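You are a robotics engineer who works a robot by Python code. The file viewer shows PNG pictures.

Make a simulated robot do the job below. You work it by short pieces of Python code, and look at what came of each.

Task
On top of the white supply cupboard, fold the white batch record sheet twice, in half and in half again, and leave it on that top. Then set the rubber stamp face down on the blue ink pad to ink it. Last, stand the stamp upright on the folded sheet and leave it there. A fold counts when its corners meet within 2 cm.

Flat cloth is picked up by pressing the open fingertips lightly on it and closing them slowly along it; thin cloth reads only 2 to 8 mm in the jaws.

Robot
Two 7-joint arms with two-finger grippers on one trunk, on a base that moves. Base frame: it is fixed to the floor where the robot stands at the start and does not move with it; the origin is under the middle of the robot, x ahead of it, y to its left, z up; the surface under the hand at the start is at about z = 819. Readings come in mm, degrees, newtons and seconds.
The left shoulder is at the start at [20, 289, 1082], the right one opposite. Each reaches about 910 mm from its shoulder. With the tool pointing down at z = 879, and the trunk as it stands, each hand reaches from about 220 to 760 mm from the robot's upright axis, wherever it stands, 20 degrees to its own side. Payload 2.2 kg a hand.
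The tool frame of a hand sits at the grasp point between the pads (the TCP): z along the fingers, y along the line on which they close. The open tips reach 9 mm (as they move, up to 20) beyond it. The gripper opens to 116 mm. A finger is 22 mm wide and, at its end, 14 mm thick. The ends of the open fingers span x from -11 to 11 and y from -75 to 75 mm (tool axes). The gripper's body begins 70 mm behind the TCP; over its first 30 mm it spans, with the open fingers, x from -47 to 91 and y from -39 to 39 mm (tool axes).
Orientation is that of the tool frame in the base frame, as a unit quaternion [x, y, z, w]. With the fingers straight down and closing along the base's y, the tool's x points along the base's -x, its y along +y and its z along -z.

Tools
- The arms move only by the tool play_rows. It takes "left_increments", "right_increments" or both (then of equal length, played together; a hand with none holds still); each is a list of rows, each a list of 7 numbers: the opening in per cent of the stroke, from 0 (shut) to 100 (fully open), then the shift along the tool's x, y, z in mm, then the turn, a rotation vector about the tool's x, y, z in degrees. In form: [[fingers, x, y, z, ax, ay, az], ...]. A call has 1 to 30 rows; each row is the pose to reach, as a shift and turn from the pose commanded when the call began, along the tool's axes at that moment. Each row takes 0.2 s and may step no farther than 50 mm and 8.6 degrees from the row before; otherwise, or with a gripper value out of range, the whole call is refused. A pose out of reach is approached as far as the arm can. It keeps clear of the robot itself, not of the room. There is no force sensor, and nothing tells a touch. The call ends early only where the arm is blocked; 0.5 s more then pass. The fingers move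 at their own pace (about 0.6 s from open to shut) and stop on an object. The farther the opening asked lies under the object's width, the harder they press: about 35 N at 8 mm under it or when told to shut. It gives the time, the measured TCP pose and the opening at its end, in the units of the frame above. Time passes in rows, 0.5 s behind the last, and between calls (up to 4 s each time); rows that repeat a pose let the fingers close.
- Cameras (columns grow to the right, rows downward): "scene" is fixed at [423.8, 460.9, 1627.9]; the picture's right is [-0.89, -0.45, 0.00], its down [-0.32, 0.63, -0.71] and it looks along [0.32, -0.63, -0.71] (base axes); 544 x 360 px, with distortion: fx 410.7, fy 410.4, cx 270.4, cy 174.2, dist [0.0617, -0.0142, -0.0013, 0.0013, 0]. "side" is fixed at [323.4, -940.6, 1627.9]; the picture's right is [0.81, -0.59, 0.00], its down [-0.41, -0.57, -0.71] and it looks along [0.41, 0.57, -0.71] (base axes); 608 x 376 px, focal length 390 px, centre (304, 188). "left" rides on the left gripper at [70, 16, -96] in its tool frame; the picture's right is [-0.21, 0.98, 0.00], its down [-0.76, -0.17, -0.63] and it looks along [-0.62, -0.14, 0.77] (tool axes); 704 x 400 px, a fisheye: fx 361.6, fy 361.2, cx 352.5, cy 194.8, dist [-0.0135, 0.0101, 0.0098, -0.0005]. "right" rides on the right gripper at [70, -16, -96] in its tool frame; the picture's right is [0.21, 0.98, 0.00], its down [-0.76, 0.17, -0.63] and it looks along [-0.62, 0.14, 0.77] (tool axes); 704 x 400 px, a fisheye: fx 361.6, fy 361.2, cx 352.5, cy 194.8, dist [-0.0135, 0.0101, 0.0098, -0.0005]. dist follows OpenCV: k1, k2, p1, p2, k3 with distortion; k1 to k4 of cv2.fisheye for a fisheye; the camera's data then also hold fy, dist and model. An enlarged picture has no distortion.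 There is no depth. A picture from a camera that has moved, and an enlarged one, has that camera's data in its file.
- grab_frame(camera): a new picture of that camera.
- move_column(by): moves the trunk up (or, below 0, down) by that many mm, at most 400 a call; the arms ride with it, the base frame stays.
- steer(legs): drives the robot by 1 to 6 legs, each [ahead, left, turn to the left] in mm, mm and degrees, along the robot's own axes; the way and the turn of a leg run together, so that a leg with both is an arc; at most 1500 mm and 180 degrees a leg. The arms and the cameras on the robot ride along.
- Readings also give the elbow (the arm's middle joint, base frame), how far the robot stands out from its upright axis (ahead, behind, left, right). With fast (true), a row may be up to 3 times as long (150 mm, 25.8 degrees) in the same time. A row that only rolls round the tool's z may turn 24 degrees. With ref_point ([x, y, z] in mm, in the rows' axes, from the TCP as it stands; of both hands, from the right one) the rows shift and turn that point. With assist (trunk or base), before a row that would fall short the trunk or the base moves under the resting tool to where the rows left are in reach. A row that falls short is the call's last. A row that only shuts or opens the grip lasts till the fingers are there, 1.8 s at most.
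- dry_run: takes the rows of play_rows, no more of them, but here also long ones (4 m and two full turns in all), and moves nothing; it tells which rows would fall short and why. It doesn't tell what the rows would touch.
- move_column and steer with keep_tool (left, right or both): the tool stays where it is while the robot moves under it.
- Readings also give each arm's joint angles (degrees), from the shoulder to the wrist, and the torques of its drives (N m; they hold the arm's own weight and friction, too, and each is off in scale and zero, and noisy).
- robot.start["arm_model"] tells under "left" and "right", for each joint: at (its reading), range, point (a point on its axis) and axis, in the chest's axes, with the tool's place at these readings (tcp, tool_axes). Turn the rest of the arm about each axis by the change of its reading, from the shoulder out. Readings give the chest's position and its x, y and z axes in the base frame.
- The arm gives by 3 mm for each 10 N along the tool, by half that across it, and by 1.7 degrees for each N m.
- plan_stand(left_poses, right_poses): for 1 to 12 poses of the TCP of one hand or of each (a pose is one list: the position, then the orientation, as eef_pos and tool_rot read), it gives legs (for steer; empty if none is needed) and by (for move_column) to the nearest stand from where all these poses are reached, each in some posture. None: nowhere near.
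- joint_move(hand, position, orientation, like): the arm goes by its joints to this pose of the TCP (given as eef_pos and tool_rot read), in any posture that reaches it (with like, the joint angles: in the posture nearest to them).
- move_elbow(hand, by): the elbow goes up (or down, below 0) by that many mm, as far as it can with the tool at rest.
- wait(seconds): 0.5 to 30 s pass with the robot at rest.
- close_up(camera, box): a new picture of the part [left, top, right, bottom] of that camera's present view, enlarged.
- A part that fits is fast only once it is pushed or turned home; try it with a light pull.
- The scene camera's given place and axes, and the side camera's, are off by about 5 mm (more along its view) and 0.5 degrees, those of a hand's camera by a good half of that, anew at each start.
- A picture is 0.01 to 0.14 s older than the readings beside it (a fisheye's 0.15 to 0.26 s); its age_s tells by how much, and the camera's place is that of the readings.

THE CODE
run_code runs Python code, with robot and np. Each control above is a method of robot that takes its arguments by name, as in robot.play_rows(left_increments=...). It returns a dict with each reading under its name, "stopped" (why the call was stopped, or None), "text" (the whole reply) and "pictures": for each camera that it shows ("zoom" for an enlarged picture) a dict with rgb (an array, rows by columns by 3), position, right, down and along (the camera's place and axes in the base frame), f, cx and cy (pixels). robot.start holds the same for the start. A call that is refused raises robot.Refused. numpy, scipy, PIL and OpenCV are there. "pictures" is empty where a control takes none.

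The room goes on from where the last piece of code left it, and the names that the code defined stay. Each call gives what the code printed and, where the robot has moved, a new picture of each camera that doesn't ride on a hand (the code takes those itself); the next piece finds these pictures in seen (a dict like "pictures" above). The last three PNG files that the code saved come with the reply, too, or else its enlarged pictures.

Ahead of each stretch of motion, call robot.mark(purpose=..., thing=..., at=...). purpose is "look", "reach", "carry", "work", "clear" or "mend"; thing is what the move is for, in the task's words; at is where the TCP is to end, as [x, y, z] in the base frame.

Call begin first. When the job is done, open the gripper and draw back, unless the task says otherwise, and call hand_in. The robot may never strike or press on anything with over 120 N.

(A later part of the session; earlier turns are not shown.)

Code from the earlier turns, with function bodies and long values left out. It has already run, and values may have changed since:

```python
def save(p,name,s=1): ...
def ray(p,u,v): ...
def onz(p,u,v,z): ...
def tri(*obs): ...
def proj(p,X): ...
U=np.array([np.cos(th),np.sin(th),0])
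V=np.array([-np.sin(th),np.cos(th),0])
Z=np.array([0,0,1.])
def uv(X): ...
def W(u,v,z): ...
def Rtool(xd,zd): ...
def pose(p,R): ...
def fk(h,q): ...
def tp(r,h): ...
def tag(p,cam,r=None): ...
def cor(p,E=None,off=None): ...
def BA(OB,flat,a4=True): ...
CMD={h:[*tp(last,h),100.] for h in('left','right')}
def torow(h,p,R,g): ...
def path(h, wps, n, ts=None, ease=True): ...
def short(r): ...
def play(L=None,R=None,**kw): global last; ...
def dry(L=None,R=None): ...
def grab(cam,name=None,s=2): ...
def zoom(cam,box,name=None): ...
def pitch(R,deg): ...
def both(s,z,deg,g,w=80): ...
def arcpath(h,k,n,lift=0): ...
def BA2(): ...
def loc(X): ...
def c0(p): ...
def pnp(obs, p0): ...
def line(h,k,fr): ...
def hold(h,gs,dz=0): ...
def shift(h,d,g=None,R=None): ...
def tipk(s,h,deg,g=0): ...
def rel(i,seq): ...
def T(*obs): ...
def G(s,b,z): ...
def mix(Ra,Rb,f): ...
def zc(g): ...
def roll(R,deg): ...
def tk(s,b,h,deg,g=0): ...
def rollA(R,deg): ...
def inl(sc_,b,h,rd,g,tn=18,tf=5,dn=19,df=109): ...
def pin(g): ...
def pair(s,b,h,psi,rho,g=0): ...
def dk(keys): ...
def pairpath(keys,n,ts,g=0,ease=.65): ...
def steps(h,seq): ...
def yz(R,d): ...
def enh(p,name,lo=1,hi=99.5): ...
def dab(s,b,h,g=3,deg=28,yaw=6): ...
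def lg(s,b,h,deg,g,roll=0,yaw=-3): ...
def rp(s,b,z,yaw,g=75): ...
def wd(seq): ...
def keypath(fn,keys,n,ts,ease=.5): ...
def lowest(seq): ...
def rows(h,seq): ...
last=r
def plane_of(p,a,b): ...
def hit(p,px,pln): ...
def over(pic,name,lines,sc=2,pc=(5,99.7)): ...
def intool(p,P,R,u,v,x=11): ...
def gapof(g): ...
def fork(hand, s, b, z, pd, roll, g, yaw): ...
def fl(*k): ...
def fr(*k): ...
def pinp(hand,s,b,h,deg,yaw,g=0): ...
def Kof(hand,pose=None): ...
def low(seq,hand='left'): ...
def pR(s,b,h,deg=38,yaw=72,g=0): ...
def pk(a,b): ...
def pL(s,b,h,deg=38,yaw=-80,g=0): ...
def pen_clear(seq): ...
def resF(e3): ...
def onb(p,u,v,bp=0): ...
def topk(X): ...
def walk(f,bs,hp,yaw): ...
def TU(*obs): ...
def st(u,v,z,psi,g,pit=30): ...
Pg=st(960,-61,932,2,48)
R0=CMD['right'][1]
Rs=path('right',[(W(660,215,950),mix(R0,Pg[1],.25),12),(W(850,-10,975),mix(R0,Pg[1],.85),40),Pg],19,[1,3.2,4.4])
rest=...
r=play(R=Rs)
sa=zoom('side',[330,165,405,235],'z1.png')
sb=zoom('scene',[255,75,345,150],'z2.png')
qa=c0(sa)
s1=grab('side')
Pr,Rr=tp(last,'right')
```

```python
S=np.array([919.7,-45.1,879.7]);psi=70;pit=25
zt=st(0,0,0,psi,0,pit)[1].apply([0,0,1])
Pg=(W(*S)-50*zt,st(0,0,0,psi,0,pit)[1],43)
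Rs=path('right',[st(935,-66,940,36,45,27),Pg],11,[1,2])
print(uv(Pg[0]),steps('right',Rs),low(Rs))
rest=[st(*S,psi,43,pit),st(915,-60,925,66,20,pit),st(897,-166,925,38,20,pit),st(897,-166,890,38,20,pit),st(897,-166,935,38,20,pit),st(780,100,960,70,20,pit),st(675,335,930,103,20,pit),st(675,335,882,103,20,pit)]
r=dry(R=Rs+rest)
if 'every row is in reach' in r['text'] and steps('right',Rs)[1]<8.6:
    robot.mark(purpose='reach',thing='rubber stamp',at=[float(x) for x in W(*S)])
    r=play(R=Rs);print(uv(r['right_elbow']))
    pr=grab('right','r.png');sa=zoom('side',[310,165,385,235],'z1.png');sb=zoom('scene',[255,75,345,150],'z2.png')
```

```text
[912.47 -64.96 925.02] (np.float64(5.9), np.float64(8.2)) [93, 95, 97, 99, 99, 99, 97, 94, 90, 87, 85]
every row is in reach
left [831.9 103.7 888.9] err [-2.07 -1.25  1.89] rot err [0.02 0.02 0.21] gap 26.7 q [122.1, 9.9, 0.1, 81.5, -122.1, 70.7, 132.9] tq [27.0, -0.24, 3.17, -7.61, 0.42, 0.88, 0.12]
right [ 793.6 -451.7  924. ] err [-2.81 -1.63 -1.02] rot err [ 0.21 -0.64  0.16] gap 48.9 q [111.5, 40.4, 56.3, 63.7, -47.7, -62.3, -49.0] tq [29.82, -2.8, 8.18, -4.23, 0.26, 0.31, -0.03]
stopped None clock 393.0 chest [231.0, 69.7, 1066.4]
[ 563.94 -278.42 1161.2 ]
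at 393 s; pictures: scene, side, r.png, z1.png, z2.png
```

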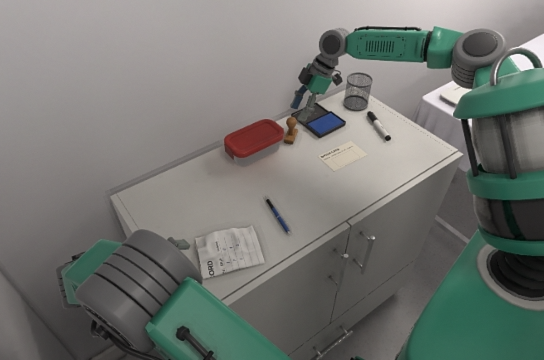

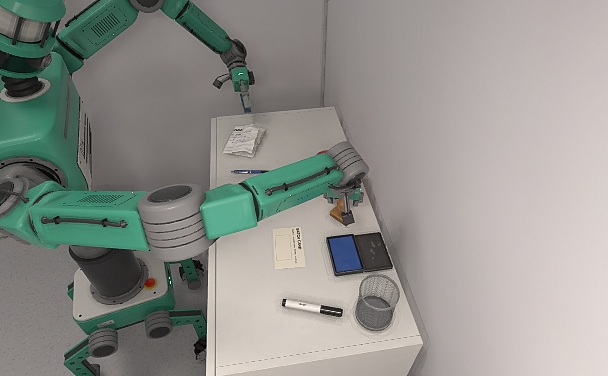

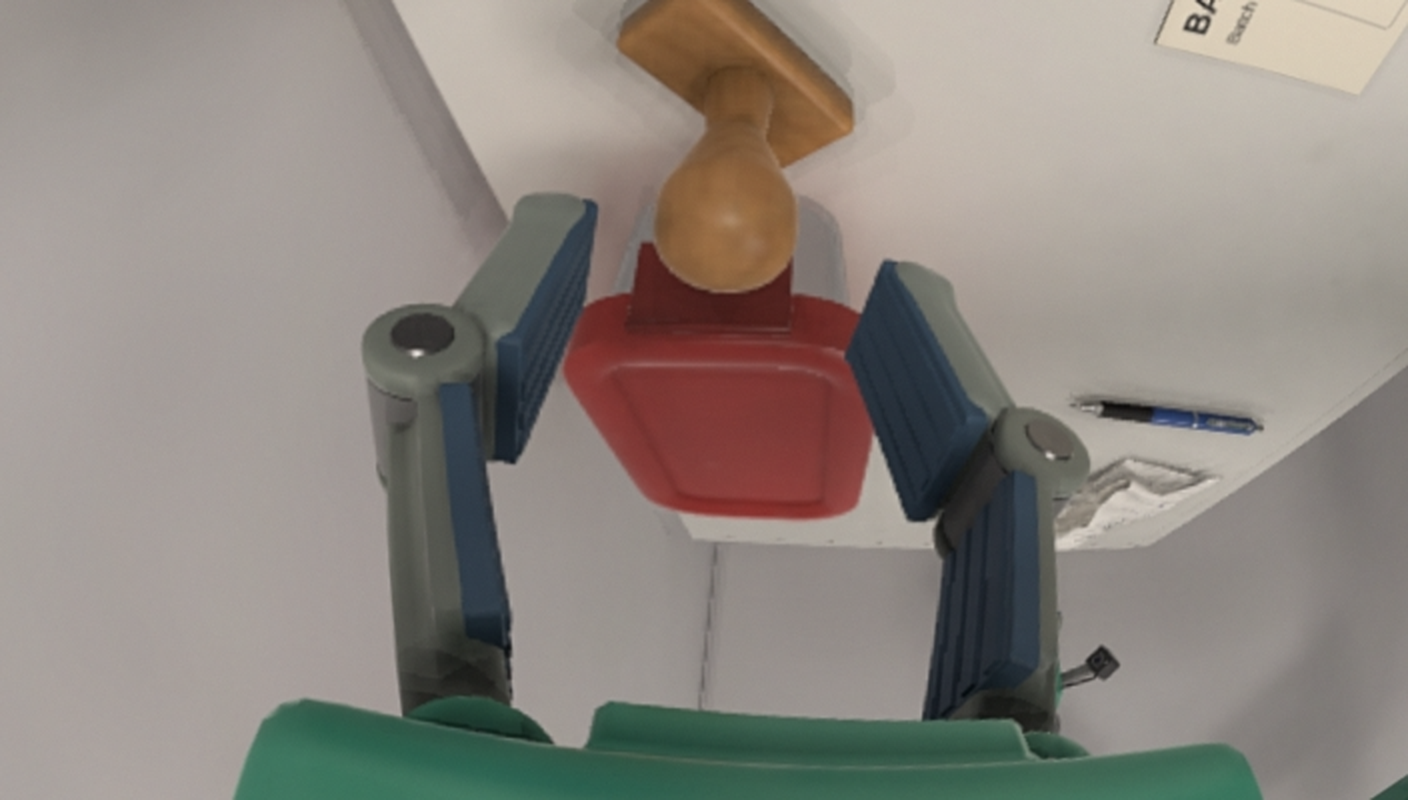

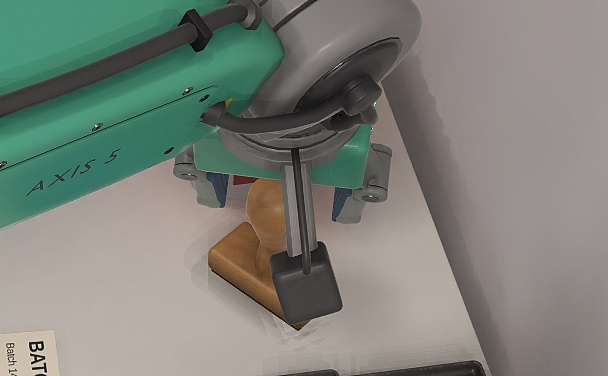

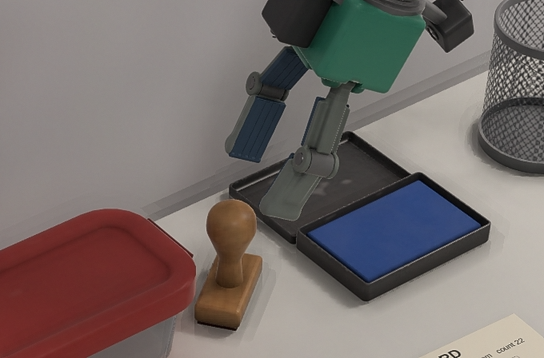

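```python
Pr,Rr=tp(last,'right')
X,e=tri((c0(pr),726/2,221/2),(c0(sb),231,222),(c0(sa),273,205));print(uv(X),e,Rr.inv().apply(X-Pr))
o,d1=ray(c0(pr),656/2,221/2);_,d2=ray(c0(pr),797/2,221/2);_,d=ray(c0(pr),726/2,221/2)
D=15.8/np.sin(np.arccos(d1@d2/np.linalg.norm(d1)/np.linalg.norm(d2))/2);Xb=o+D*d/np.linalg.norm(d);print(uv(Xb),Rr.inv().apply(Xb-Pr))
for nm,x in [('pad far',(11,-24.5,20)),('pad far2',(-11,-24.5,20)),('pad near',(11,24.5,20))]: print(nm,proj(c0(sb),Pr+Rr.apply(x)),proj(c0(sa),Pr+Rr.apply(x)))
print(uv(Pr))
```

```text
[918.16 -44.58 880.09] [0.4, 1.7, 1.9] [-2.89  0.98 50.07]
[920.4  -35.35 872.27] [-8.02  2.05 61.2 ]
pad far [[259.12 165.05]] [[328.43 217.99]]
pad far2 [[229.56 158.23]] [[333.52 173.53]]
pad near [[287.16 211.38]] [[223.84 205.48]]
[910.64 -67.63 924.  ]
at 393 s; pictures: none, as the robot has not moved
```

```python
p0,Rg,_=CMD['right'];pg=p0+Rg.apply([-2.2,0.8,49.5])
Rs=[(p0+(pg-p0)*f,Rg,g) for f,g in[(.15,43),(.42,43),(.7,42),(.9,41),(1,39),(1,30),(1,20),(1,8),(1,8)]]
robot.mark(purpose='reach',thing='rubber stamp',at=[float(x) for x in pg])
r=play(R=Rs)
pr=grab('right','r.png');sb=zoom('scene',[255,85,345,155],'z2.png')
Pr,Rr=tp(last,'right');print(uv(Pr))
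```

```text
left [832.  103.7 888.8] err [-1.97 -1.25  1.79] rot err [0.02 0.02 0.21] gap 26.7 q [122.1, 9.9, 0.1, 81.5, -122.1, 70.6, 132.9] tq [27.38, -0.89, 2.89, -7.54, 0.42, 0.87, 0.06]
right [ 810.3 -431.8  882.4] err [-1.86  1.61  1.32] rot err [ 0.05 -0.2   0.05] gap 22.4 q [107.1, 37.0, 55.6, 61.5, -46.9, -58.4, -49.3] tq [31.38, -2.26, 7.97, -4.56, 0.14, 0.37, -0.08]
stopped None clock 396.0 chest [231.3, 69.8, 1066.4]
[917.19 -42.49 882.4 ]
at 396 s; pictures: scene, side, r.png, z2.png
```

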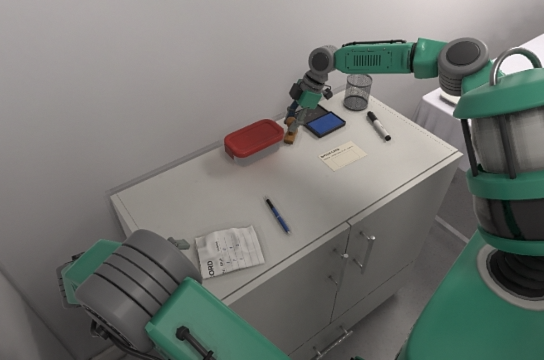

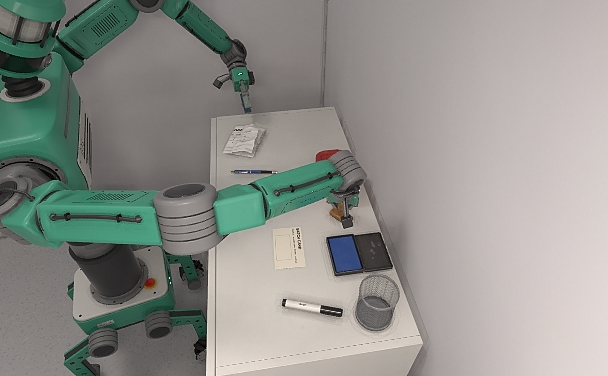

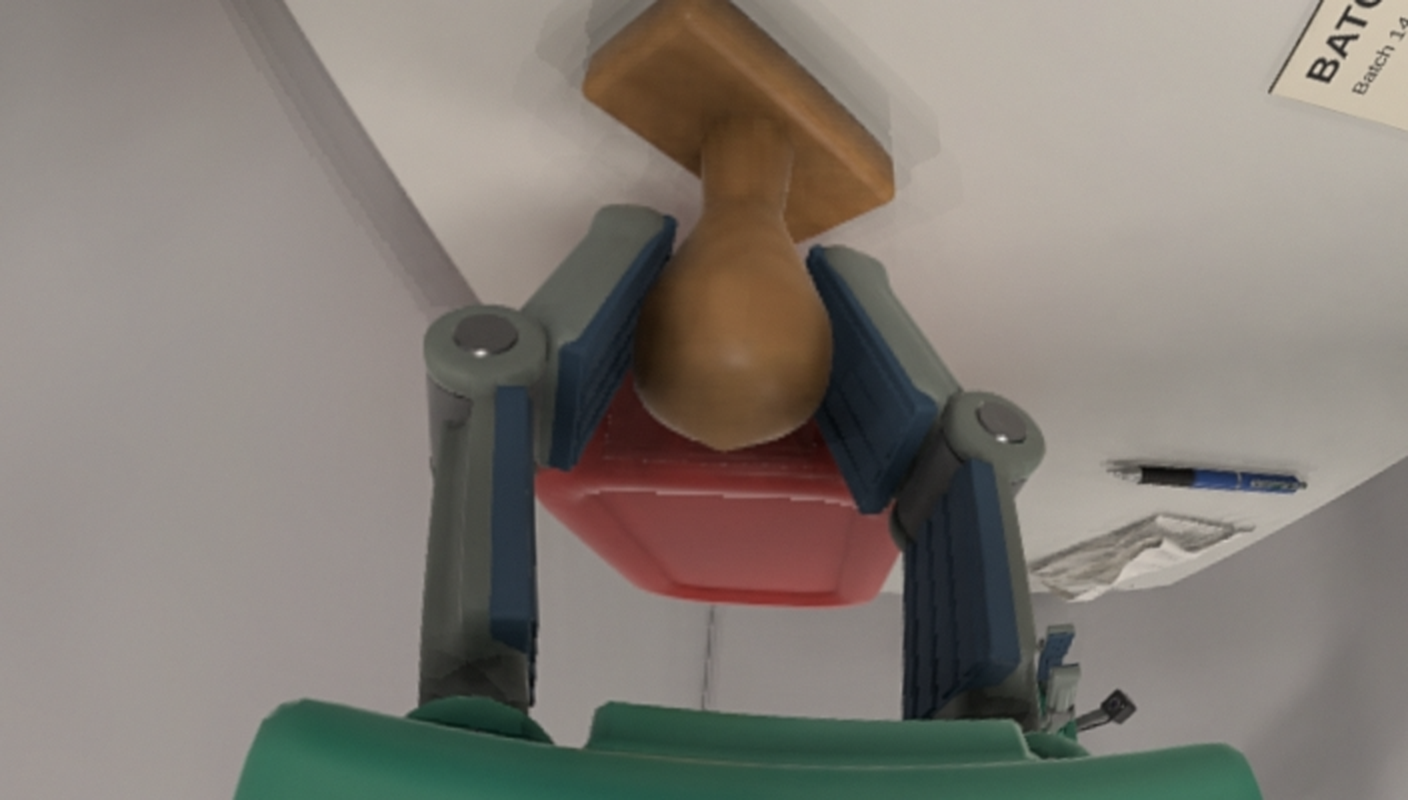

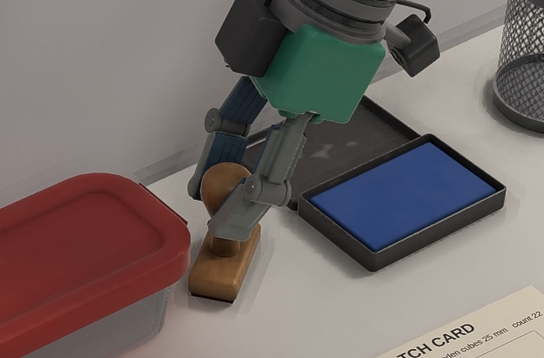

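```python
c=uv(CMD['right'][0]);print(c)
def sk(u,v,z,ps): return st(u,v,z,ps,8,25)
Rs=keypath(sk,[(c[0],c[1],c[2],70),(c[0]-1,c[1]-8,897,69),(912,-85,918,58),(902,-150,916,40),(899,-164.5,902,36)],13,[0,.8,2,3.3,4.2],ease=.45)
print(steps('right',Rs));r=dry(R=Rs)
if 'every row is in reach' in r['text'] and steps('right',Rs)[1]<8.6:
    robot.mark(purpose='carry',thing='rubber stamp',at=[float(x) for x in W(899,-164.5,891)])
    r=play(R=Rs)
    pr=grab('right','r.png');sb=zoom('scene',[285,85,365,150],'z2.png');sa=zoom('side',[305,205,395,290],'z1.png')
    print(uv(tp(last,'right')[0]))
```

```text
[919.56 -43.15 881.08]
(np.float64(23.2), np.float64(6.3))
every row is in reach
left [832.1 103.6 888.7] err [-1.87 -1.35  1.69] rot err [0.02 0.02 0.21] gap 26.7 q [121.8, 10.0, 0.1, 81.3, -122.1, 70.7, 132.8] tq [27.98, -0.3, 2.77, -7.49, 0.41, 0.9, 0.03]
right [ 739.7 -534.6  901.4] err [-1.84 -0.39 -0.6 ] rot err [ 0.27 -0.15 -0.08] gap 22.4 q [121.8, 50.4, 41.7, 78.7, -60.0, -48.1, -11.7] tq [26.93, -6.34, 9.16, -4.86, -0.13, 0.57, 0.01]
stopped None clock 398.9 chest [231.6, 67.0, 1069.4]
[ 897.51 -165.64  901.4 ]
at 399 s; pictures: scene, side, r.png, z2.png, z1.png
```

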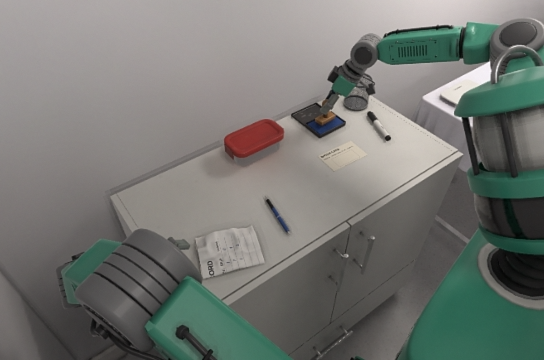

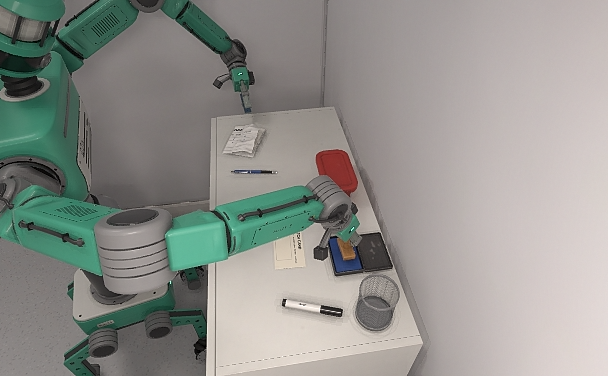

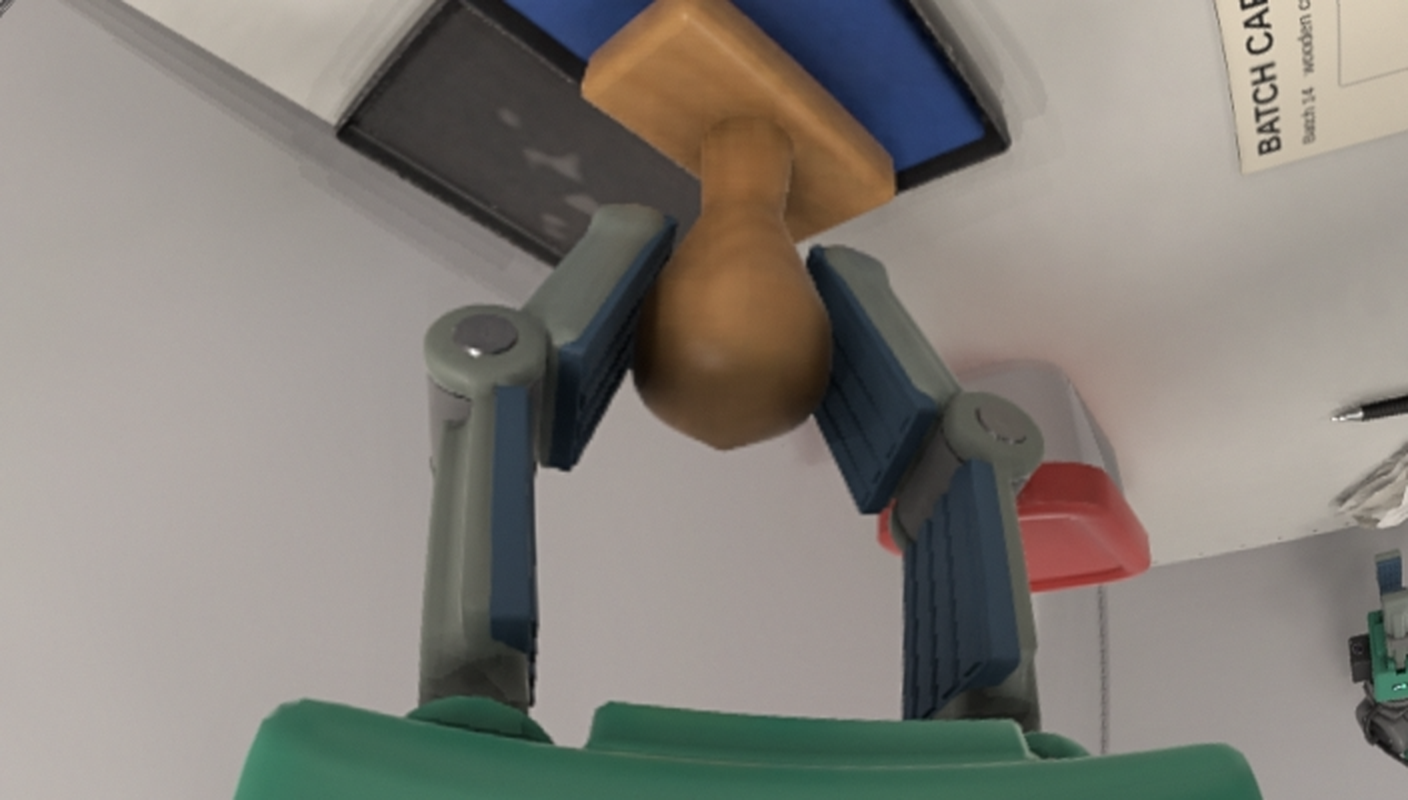

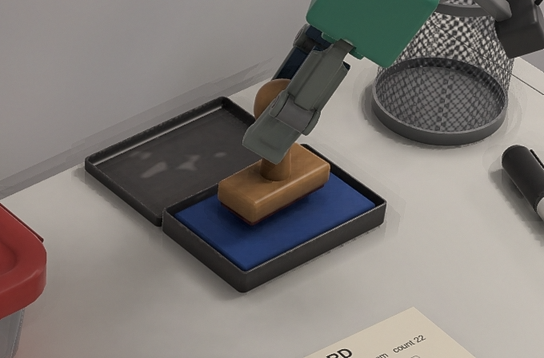

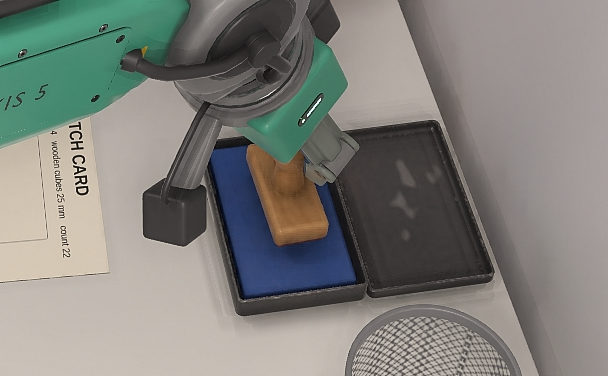

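```python
Rs=[sk(899,-164.5,z,36) for z in (899,896,893.5,891.5,891,891)]
robot.mark(purpose='work',thing='rubber stamp on the blue ink pad',at=[float(x) for x in Rs[-1][0]])
r=play(R=Rs)
sb=zoom('scene',[300,95,350,140],'z2.png');sa=zoom('side',[320,222,375,280],'z1.png')
print(uv(tp(last,'right')[0]))
```

```text
left [831.6 104.1 889.1] err [-2.37 -0.85  2.09] rot err [ 0.02 -0.02  0.36] gap 26.7 q [121.7, 10.0, 0.1, 81.3, -122.1, 70.7, 132.8] tq [26.87, -1.06, 3.08, -8.04, 0.42, 0.91, 0.14]
right [ 739.9 -534.1  895.7] err [-1.64  0.11  4.7 ] rot err [ 0.05 -0.17 -0.13] gap 22.4 q [121.0, 50.2, 41.4, 78.7, -60.0, -47.0, -11.7] tq [22.24, -5.9, 7.27, -3.98, -0.11, 0.4, -0.09]
stopped None clock 400.2 chest [231.9, 68.2, 1069.5]
[ 897.47 -165.1   895.7 ]
at 400 s; pictures: scene, side, z2.png, z1.png
```

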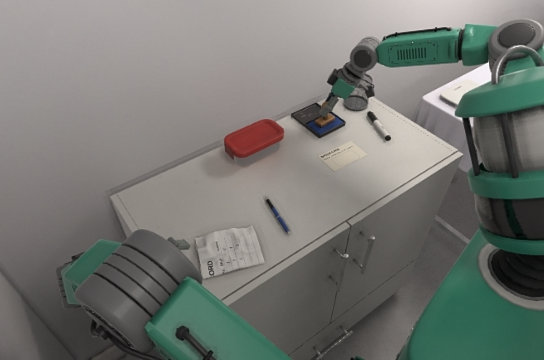

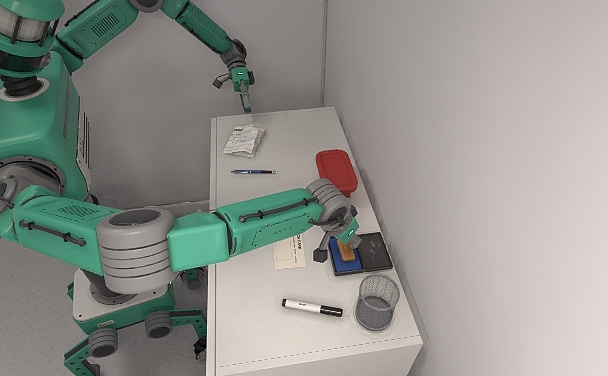

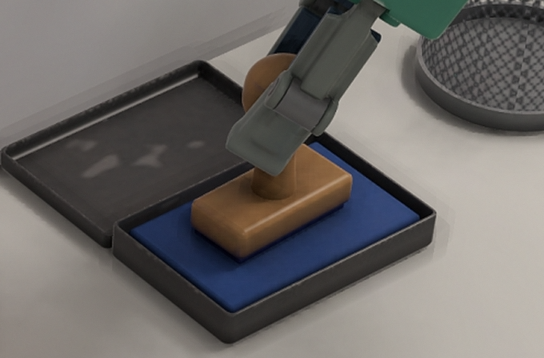

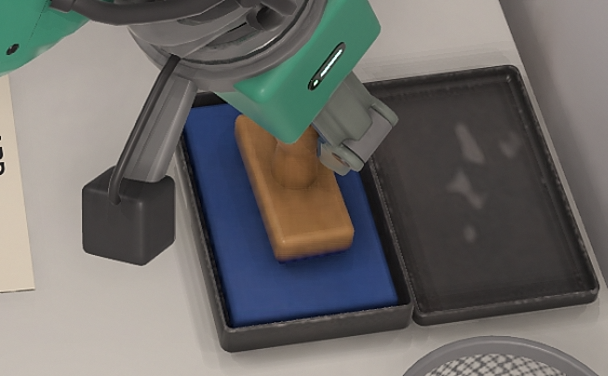

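```python
Rs=[st(899,-164.5,z,36,g,25) for z,g in [(893,8),(894.3,16),(894.3,32),(894.3,42),(894.3,42),(894.3,42),(894.3,42)]]
robot.mark(purpose='clear',thing='rubber stamp on the blue ink pad',at=[float(x) for x in Rs[-1][0]])
r=play(R=Rs)
pr=grab('right','r.png')
hs=zoom('scene',[190,218,268,284],'z2.png');hd=zoom('side',[220,120,272,162],'z1.png')
```

```text
left [832.  103.7 888.9] err [-1.97 -1.25  1.89] rot err [0.02 0.02 0.21] gap 26.7 q [121.8, 10.0, 0.1, 81.3, -122.1, 70.7, 132.8] tq [27.03, -0.62, 3.37, -7.48, 0.44, 0.89, 0.07]
right [ 739.9 -534.5  896.2] err [-1.64 -0.29  1.9 ] rot err [ 0.24 -0.15  0.03] gap 47.8 q [121.1, 50.2, 41.4, 78.7, -59.9, -47.2, -11.8] tq [26.37, -7.01, 8.74, -4.3, -0.1, 0.52, -0.01]
stopped None clock 402.1 chest [232.2, 67.8, 1067.9]
at 402 s; pictures: scene, side, r.png, z2.png, z1.png
```

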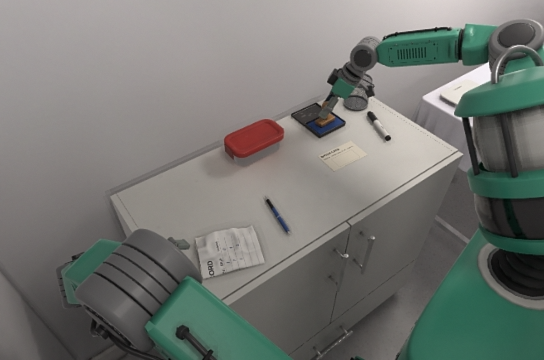

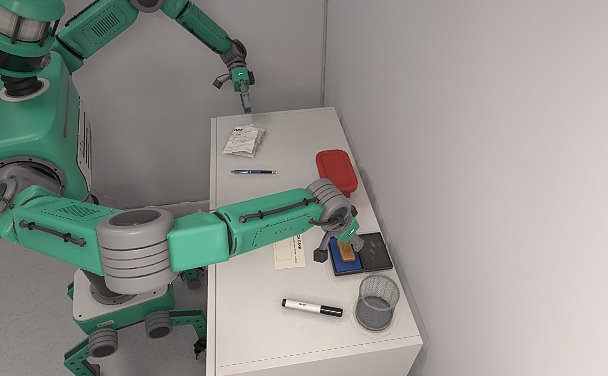

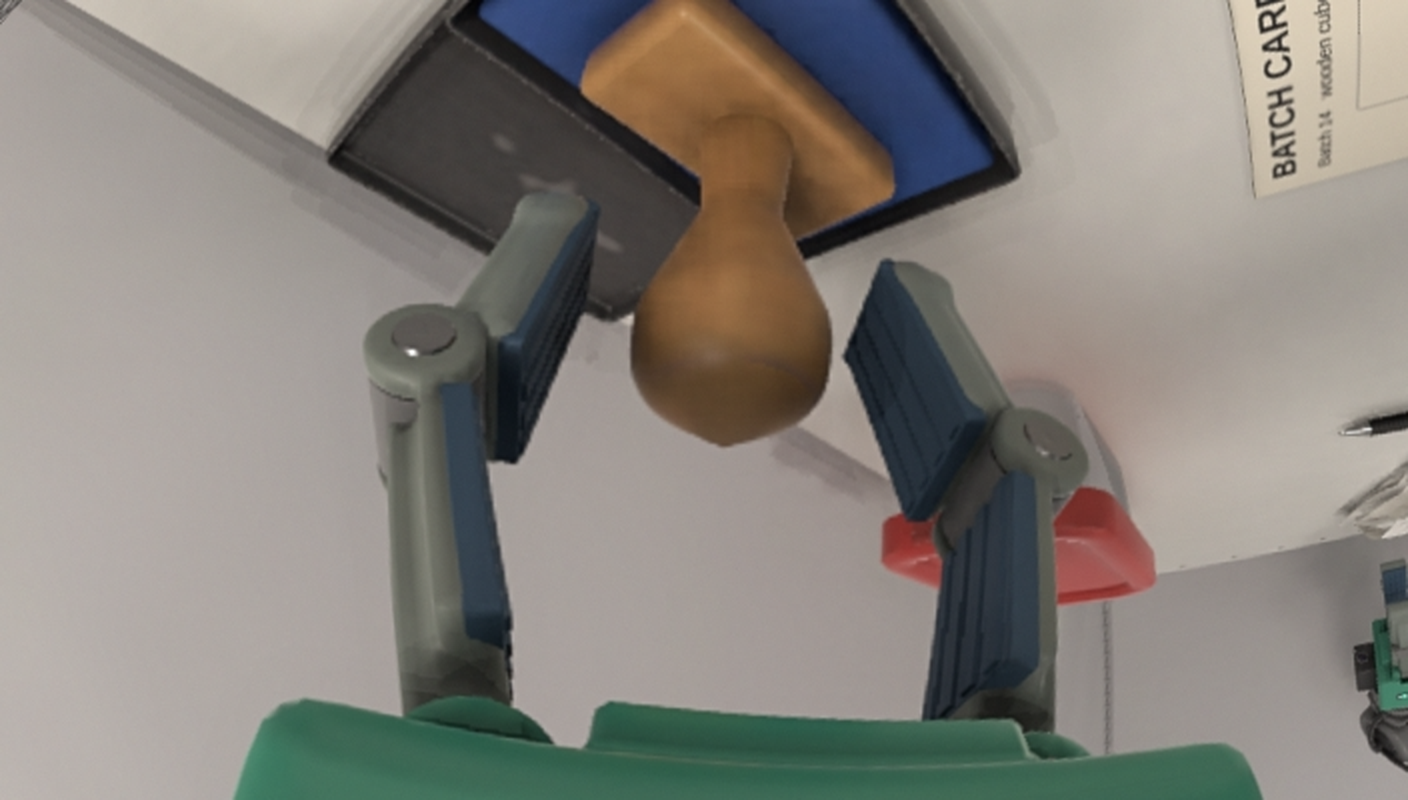

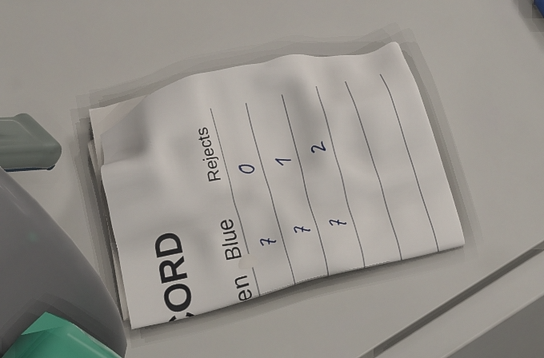

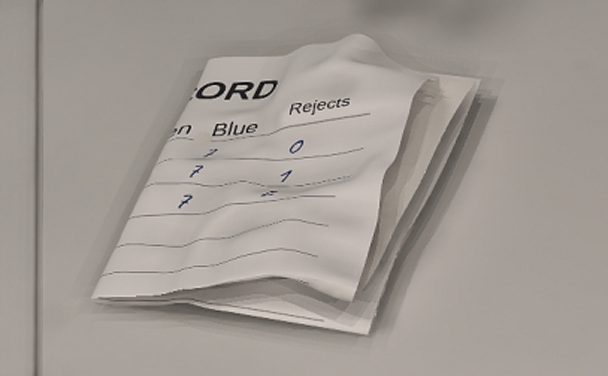

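```python
O=np.array([-198.8,-49.]);ea=np.array([.922,-.387]);eb=np.array([.387,.922])
F={'l1end':((211,108),(370,114)),'l2end':((246,103),(363,148)),'l3end':((283,95),(351,176)),'l4end':((317,86),(336,196)),'l5end':((346,82),(329,226)),'l6end':((381,74),(317,255)),
'0':((246,169),(296,146)),'1':((284,161),(286,176)),'2':((318,147),(268,193)),'7a':((267,242),(211,153)),'7b':((301,229),(196,171)),'7c':((338,221),(186,202)),
'R':((214,176),(296,109)),'s':((203,131),(346,101)),'B':((232,255),(218,131)),'e':((226,223),(252,127)),'D':((166,243),(265,89)),'O':((177,300),(207,91)),
'l2fold':((296,286),(155,162)),'l4fold':((364,266),(128,217)),'l6fold':((439,252),(102,274))}
for k,(a,b) in F.items():
    X,e=T((hs,*a),(hd,*b));print(k,topk(X),e[0])
# lines by epipolar search
def dens(P): P=np.array(P,float);t=np.linspace(0,len(P)-1,120);return np.c_[np.interp(t,range(len(P)),P[:,0]),np.interp(t,range(len(P)),P[:,1])]
over(hs,'z1.png',[],pc=(8,99.7));over(hd,'z2.png',[],pc=(8,99.7))
```

```text
l1end [ 81.3  88.8 845.8] 0.0
l2end [ 82.5  73.5 841.8] 0.1
l3end [ 82.4  57.2 841.4] 0.1
l4end [ 81.1  42.3 843.6] 0.2
l5end [ 81.9  29.3 840.3] 0.2
l6end [ 81.9  13.5 839.8] 0.2
0 [ 54.4  80.3 834. ] 0.1
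1 [ 55.   63.9 832.5] 0.2
2 [ 53.9  48.5 837. ] 0.5
7a [ 21.2  79.5 826.9] 0.0
7b [ 20.7  64.5 830.1] 0.3
7c [ 21.5  48.6 828.1] 0.1
R [ 50.9  94.5 839.9] 0.0
s [ 70.6  94.6 846. ] 0.1
B [ 19.5  94.5 826. ] 0.4
e [ 33.2  93.9 829.9] 0.2
D [ 31.  119.4 828.9] 0.8
O [  6.8 120.6 823.7] 0.3
l2fold [  0.1  73.2 823.8] 1.2
l4fold [  0.5  43.1 822.6] 0.2
l6fold [ -0.   11.6 820.5] 0.7
at 402 s; pictures: z1.png, z2.png
```

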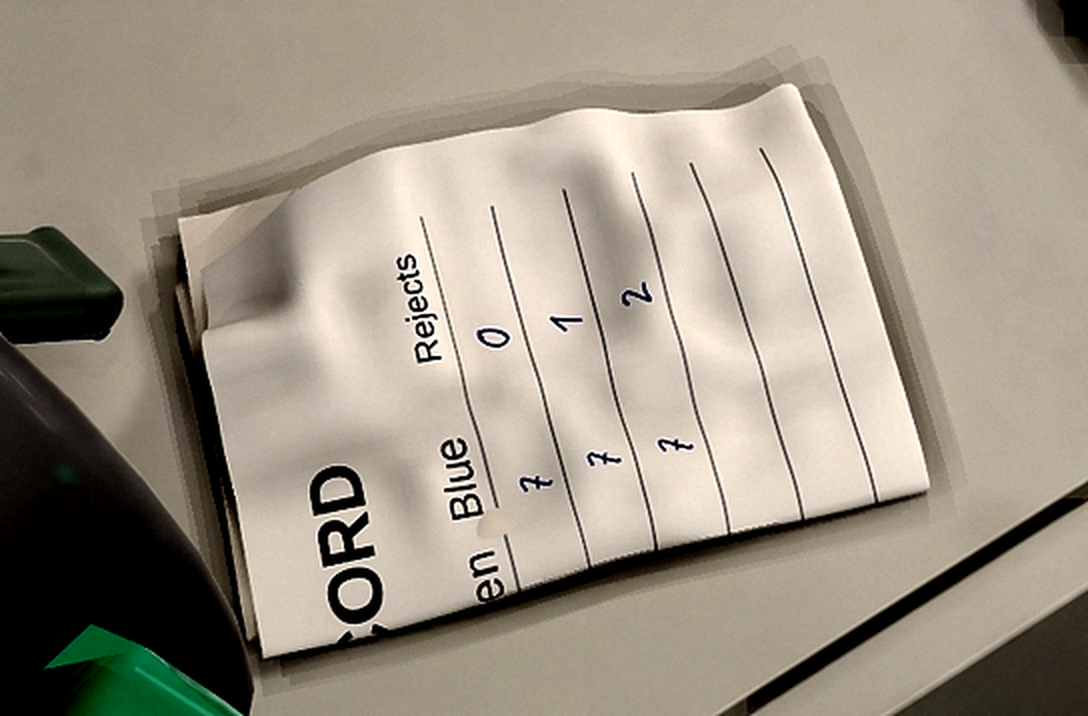

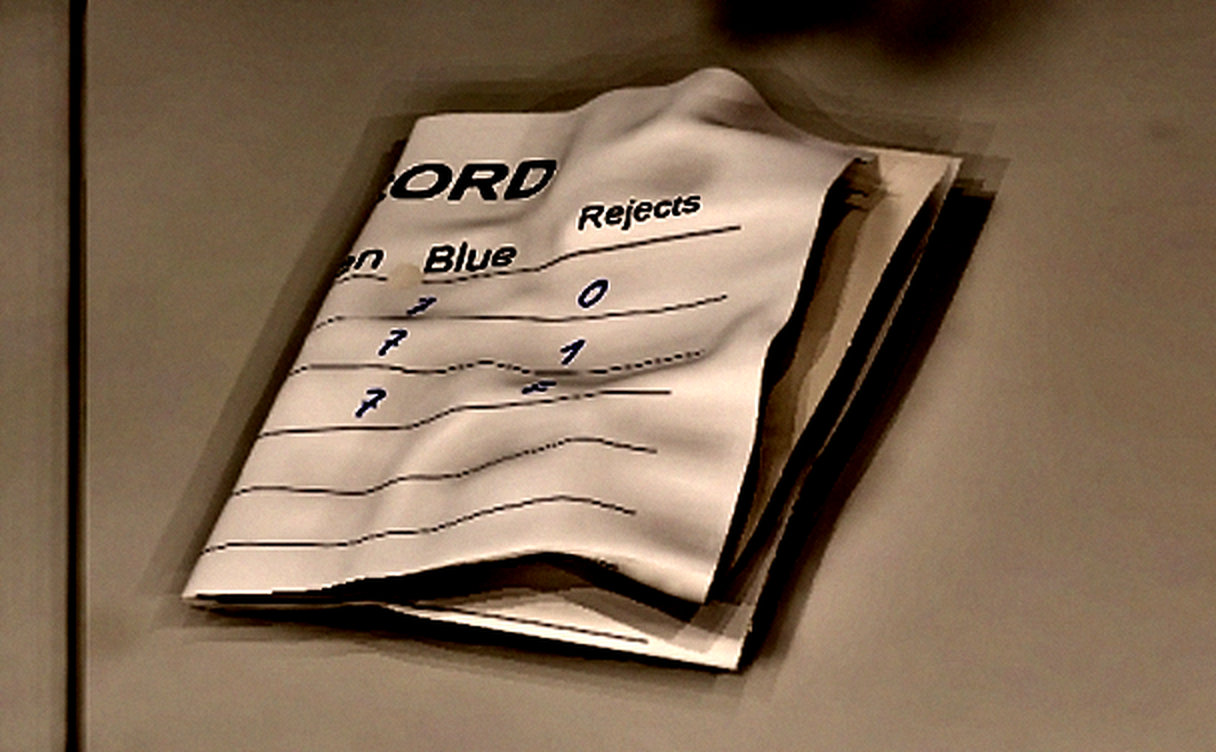

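```python
tg=uv(G(*pk(42,70),0));print(tg)
TU_,TV_=tg[0]+1.0,tg[1]+1.8
Rc=[st(899,-164.5,894.3,36,g,25) for g in (30,18,8,8)]
Rs=keypath(sk,[(899,-164.5,894.3,36),(896,-162,918,37),(835,-85,945,52),(730,150,945,82),(TU_+3,TV_-18,926,101),(TU_,TV_,908,103)],24,[0,.9,2.4,4.9,7,8],ease=.4)
keep=CMD['right'];print(steps('right',Rc+Rs));r=dry(R=Rc+Rs)
if 'every row is in reach' in r['text'] and steps('right',Rc+Rs)[0]<49.5 and steps('right',Rc+Rs)[1]<8.6:
    robot.mark(purpose='reach',thing='rubber stamp',at=[float(x) for x in Rc[-1][0]])
    r=play(R=Rc)
    if 18<r['right_finger_gap']<27:
        robot.mark(purpose='carry',thing='rubber stamp',at=[float(x) for x in W(TU_,TV_,885)])
        r=play(R=Rs);print(uv(tp(last,'right')[0]),uv(r['right_elbow']))
        pr=grab('right','r.png');hs=zoom('scene',[185,195,280,288],'z2.png');pl=grab('left','l.png')
```

```text
[674.25 338.89   0.  ]
(np.float64(45.0), np.float64(5.1))
every row is in reach
left [831.9 103.7 888.8] err [-2.07 -1.25  1.79] rot err [0.02 0.02 0.21] gap 26.7 q [121.8, 10.0, 0.1, 81.3, -122.1, 70.7, 132.8] tq [27.58, -1.13, 2.82, -7.33, 0.43, 0.87, 0.04]
right [ 740.3 -534.4  894.7] err [-1.24 -0.19  0.4 ] rot err [ 0.36 -0.14  0.05] gap 22.6 q [121.1, 50.3, 41.4, 78.7, -59.7, -47.1, -12.0] tq [25.74, -6.27, 8.63, -4.5, -0.12, 0.39, -0.03]
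stopped None clock 404.1 chest [232.1, 67.8, 1067.9]
left [832.9 104.1 887.3] err [-1.07 -0.85  0.29] rot err [-0.13  0.04  0.2 ] gap 26.7 q [122.2, 9.9, 0.1, 81.6, -122.1, 70.7, 133.0] tq [27.28, -0.62, 3.23, -7.85, 0.45, 0.88, 0.09]
right [754.2  17.9 910. ] err [-1.92 -0.22  2.  ] rot err [-0.06 -0.26  0.12] gap 22.6 q [110.9, 5.5, 66.1, 80.4, -51.8, -51.2, -31.9] tq [29.66, 4.2, 9.65, -5.01, 0.08, 0.51, -0.09]
stopped None clock 410.0 chest [233.1, 70.2, 1065.8]
[673.62 339.67 910.  ] [ 587.89  -59.59 1183.3 ]
at 410 s; pictures: scene, side, r.png, z2.png, l.png
```

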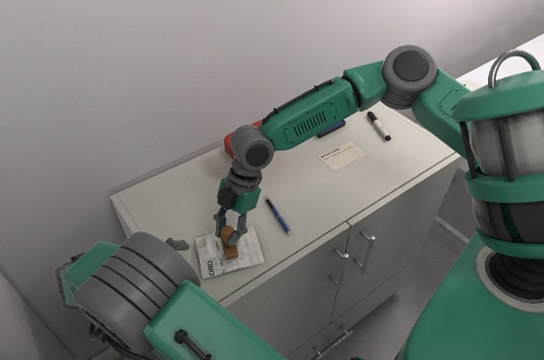

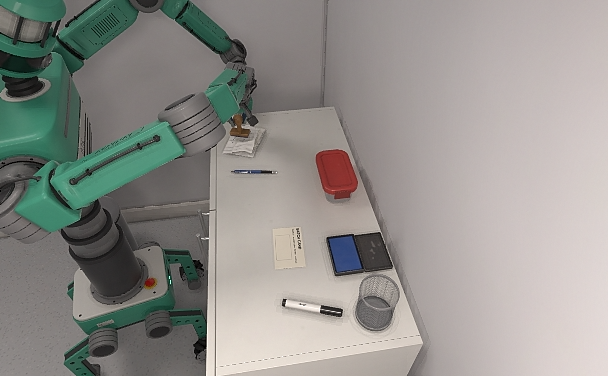

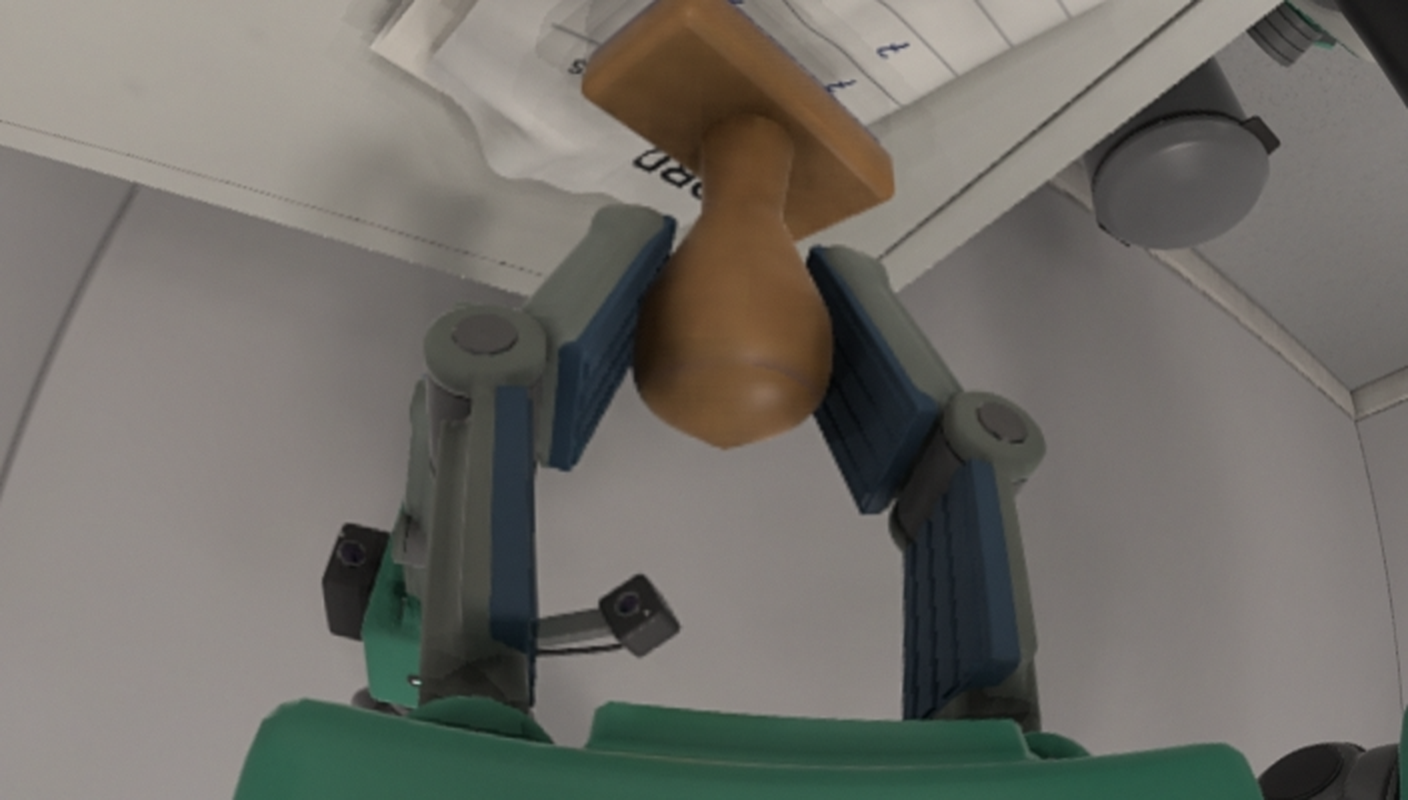

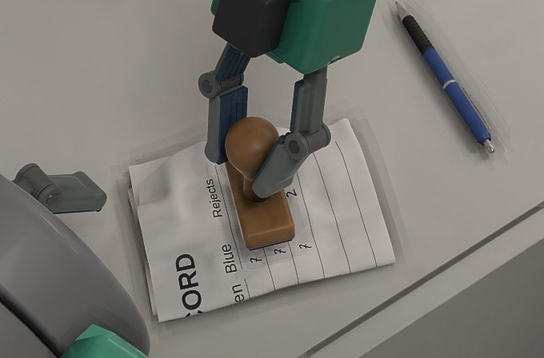

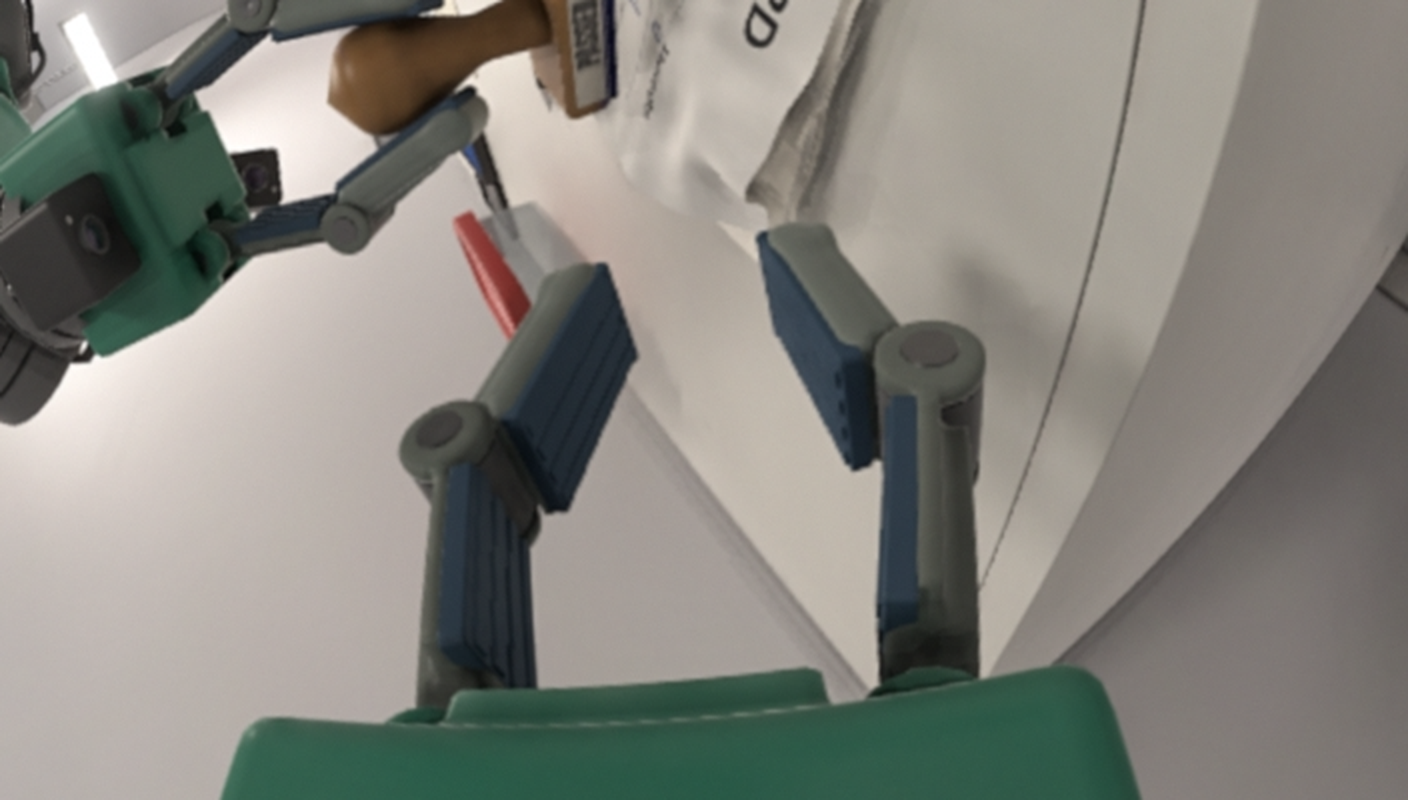

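```python
Rs=[sk(TU_,TV_,z,103) for z in (904,898,892,887,883.5,881.5,881)]
robot.mark(purpose='carry',thing='rubber stamp',at=[float(x) for x in Rs[-1][0]])
r=play(R=Rs);print(uv(tp(last,'right')[0]))
hs=zoom('scene',[188,210,270,286],'z2.png');hd=zoom('side',[218,112,274,162],'z1.png');pl=grab('left','l.png')
```

```text
left [832.9 104.2 887.4] err [-1.07 -0.75  0.39] rot err [-0.07  0.09  0.31] gap 26.7 q [122.2, 9.9, 0.1, 81.6, -122.1, 70.7, 133.0] tq [26.98, -1.27, 2.97, -7.75, 0.41, 0.89, 0.13]
right [754.8  18.8 883.7] err [-1.32  0.68  2.7 ] rot err [-0.06 -0.26  0.12] gap 22.6 q [109.0, 5.0, 64.3, 80.5, -52.7, -48.7, -32.3] tq [27.9, 2.92, 8.09, -4.5, -0.06, 0.42, -0.06]
stopped None clock 411.5 chest [233.1, 70.2, 1065.9]
[673.77 340.74 883.7 ]
at 412 s; pictures: scene, side, z2.png, z1.png, l.png
```

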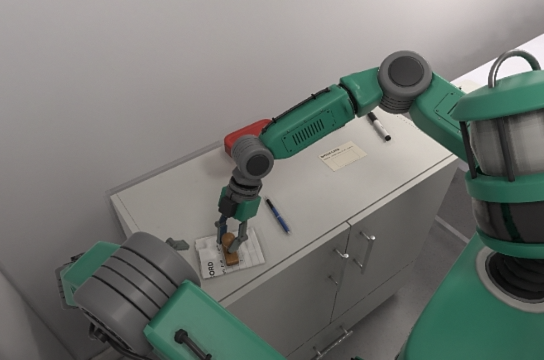

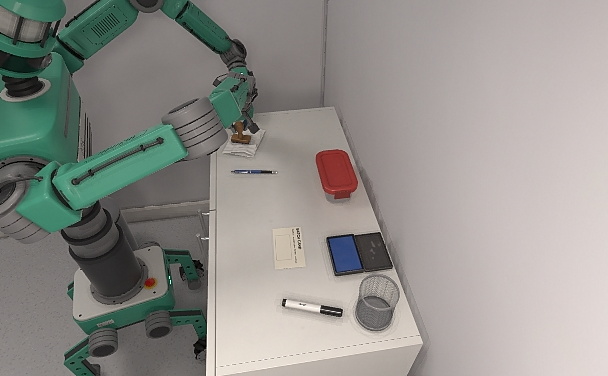

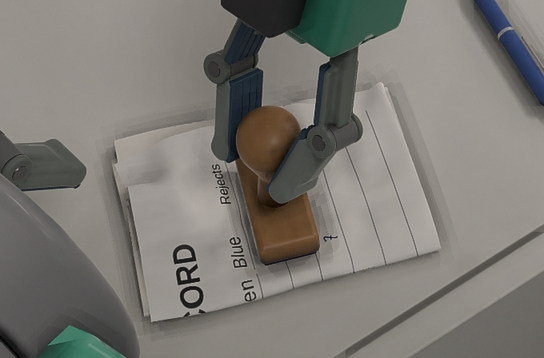

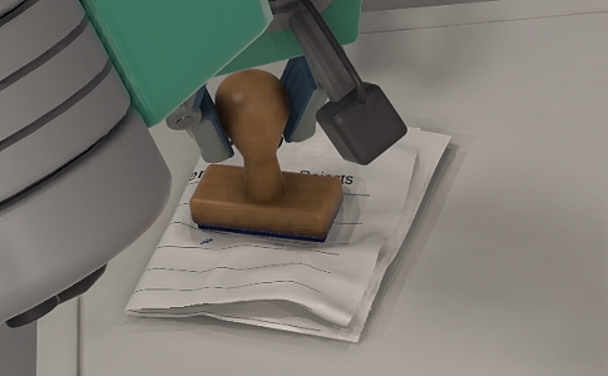

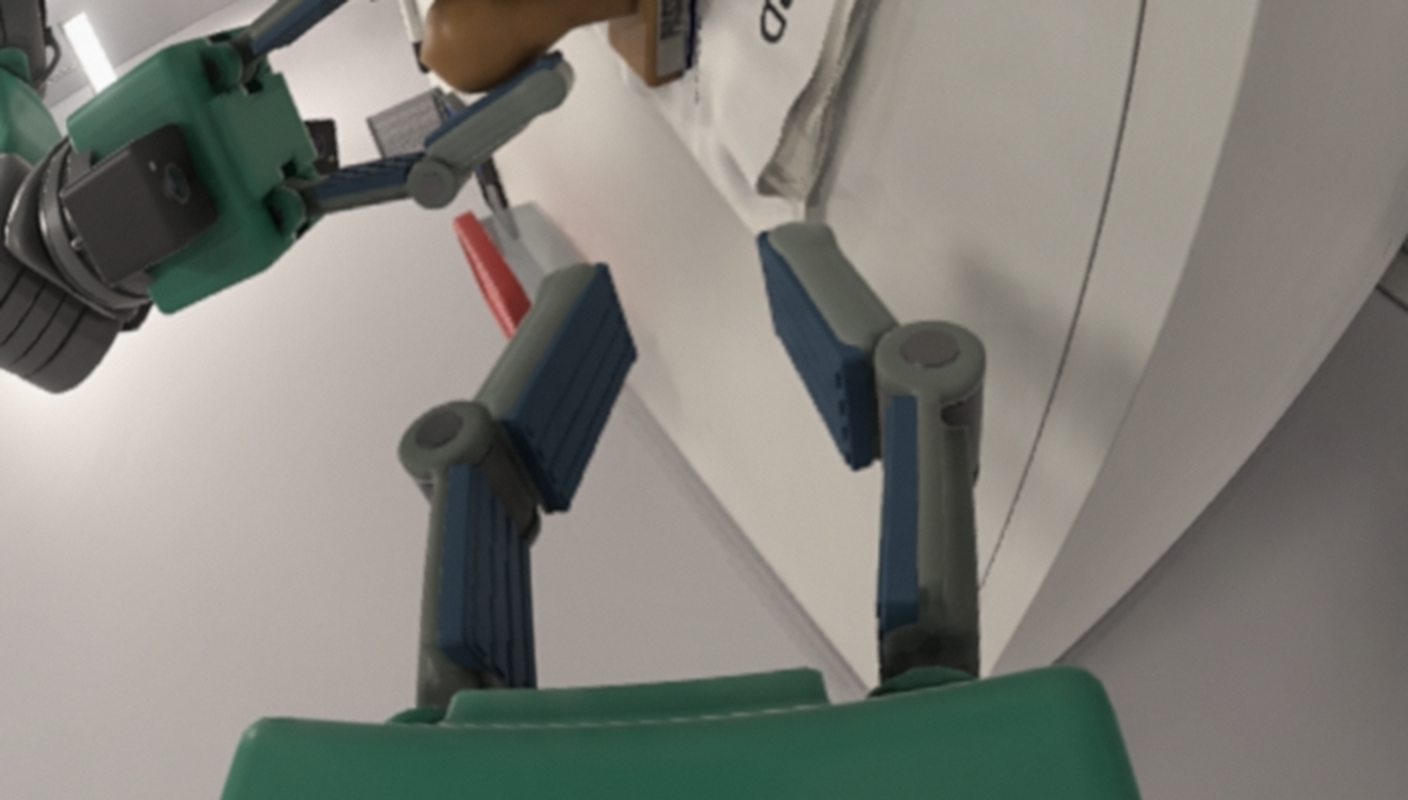

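```python
Rs=[st(TU_,TV_,z,103,g,25) for z,g in [(878,8),(877.5,8),(880,8),(882.5,14),(883,22),(883,28),(883,34),(883,34)]]
robot.mark(purpose='carry',thing='rubber stamp',at=[float(x) for x in Rs[-1][0]])
r=play(R=Rs);print(uv(tp(last,'right')[0]))
hs2=zoom('scene',[188,210,270,286],'z2.png');hd2=zoom('side',[218,112,274,162],'z1.png');pr=grab('right','r.png')
```

```text
left [832.9 104.2 887.4] err [-1.07 -0.75  0.39] rot err [-0.13  0.04  0.2 ] gap 26.7 q [122.2, 9.9, 0.1, 81.5, -122.1, 70.7, 133.0] tq [27.01, -0.93, 3.06, -7.67, 0.43, 0.9, 0.08]
right [754.6  17.7 884.3] err [-1.52 -0.42  1.3 ] rot err [-0.27 -0.    0.16] gap 38.5 q [109.2, 4.9, 64.2, 80.4, -52.4, -48.9, -32.3] tq [29.0, 4.13, 8.73, -4.64, 0.07, 0.45, -0.04]
stopped None clock 413.8 chest [233.1, 70.2, 1065.9]
[674.06 339.66 884.3 ]
at 414 s; pictures: scene, side, z2.png, z1.png, r.png
```

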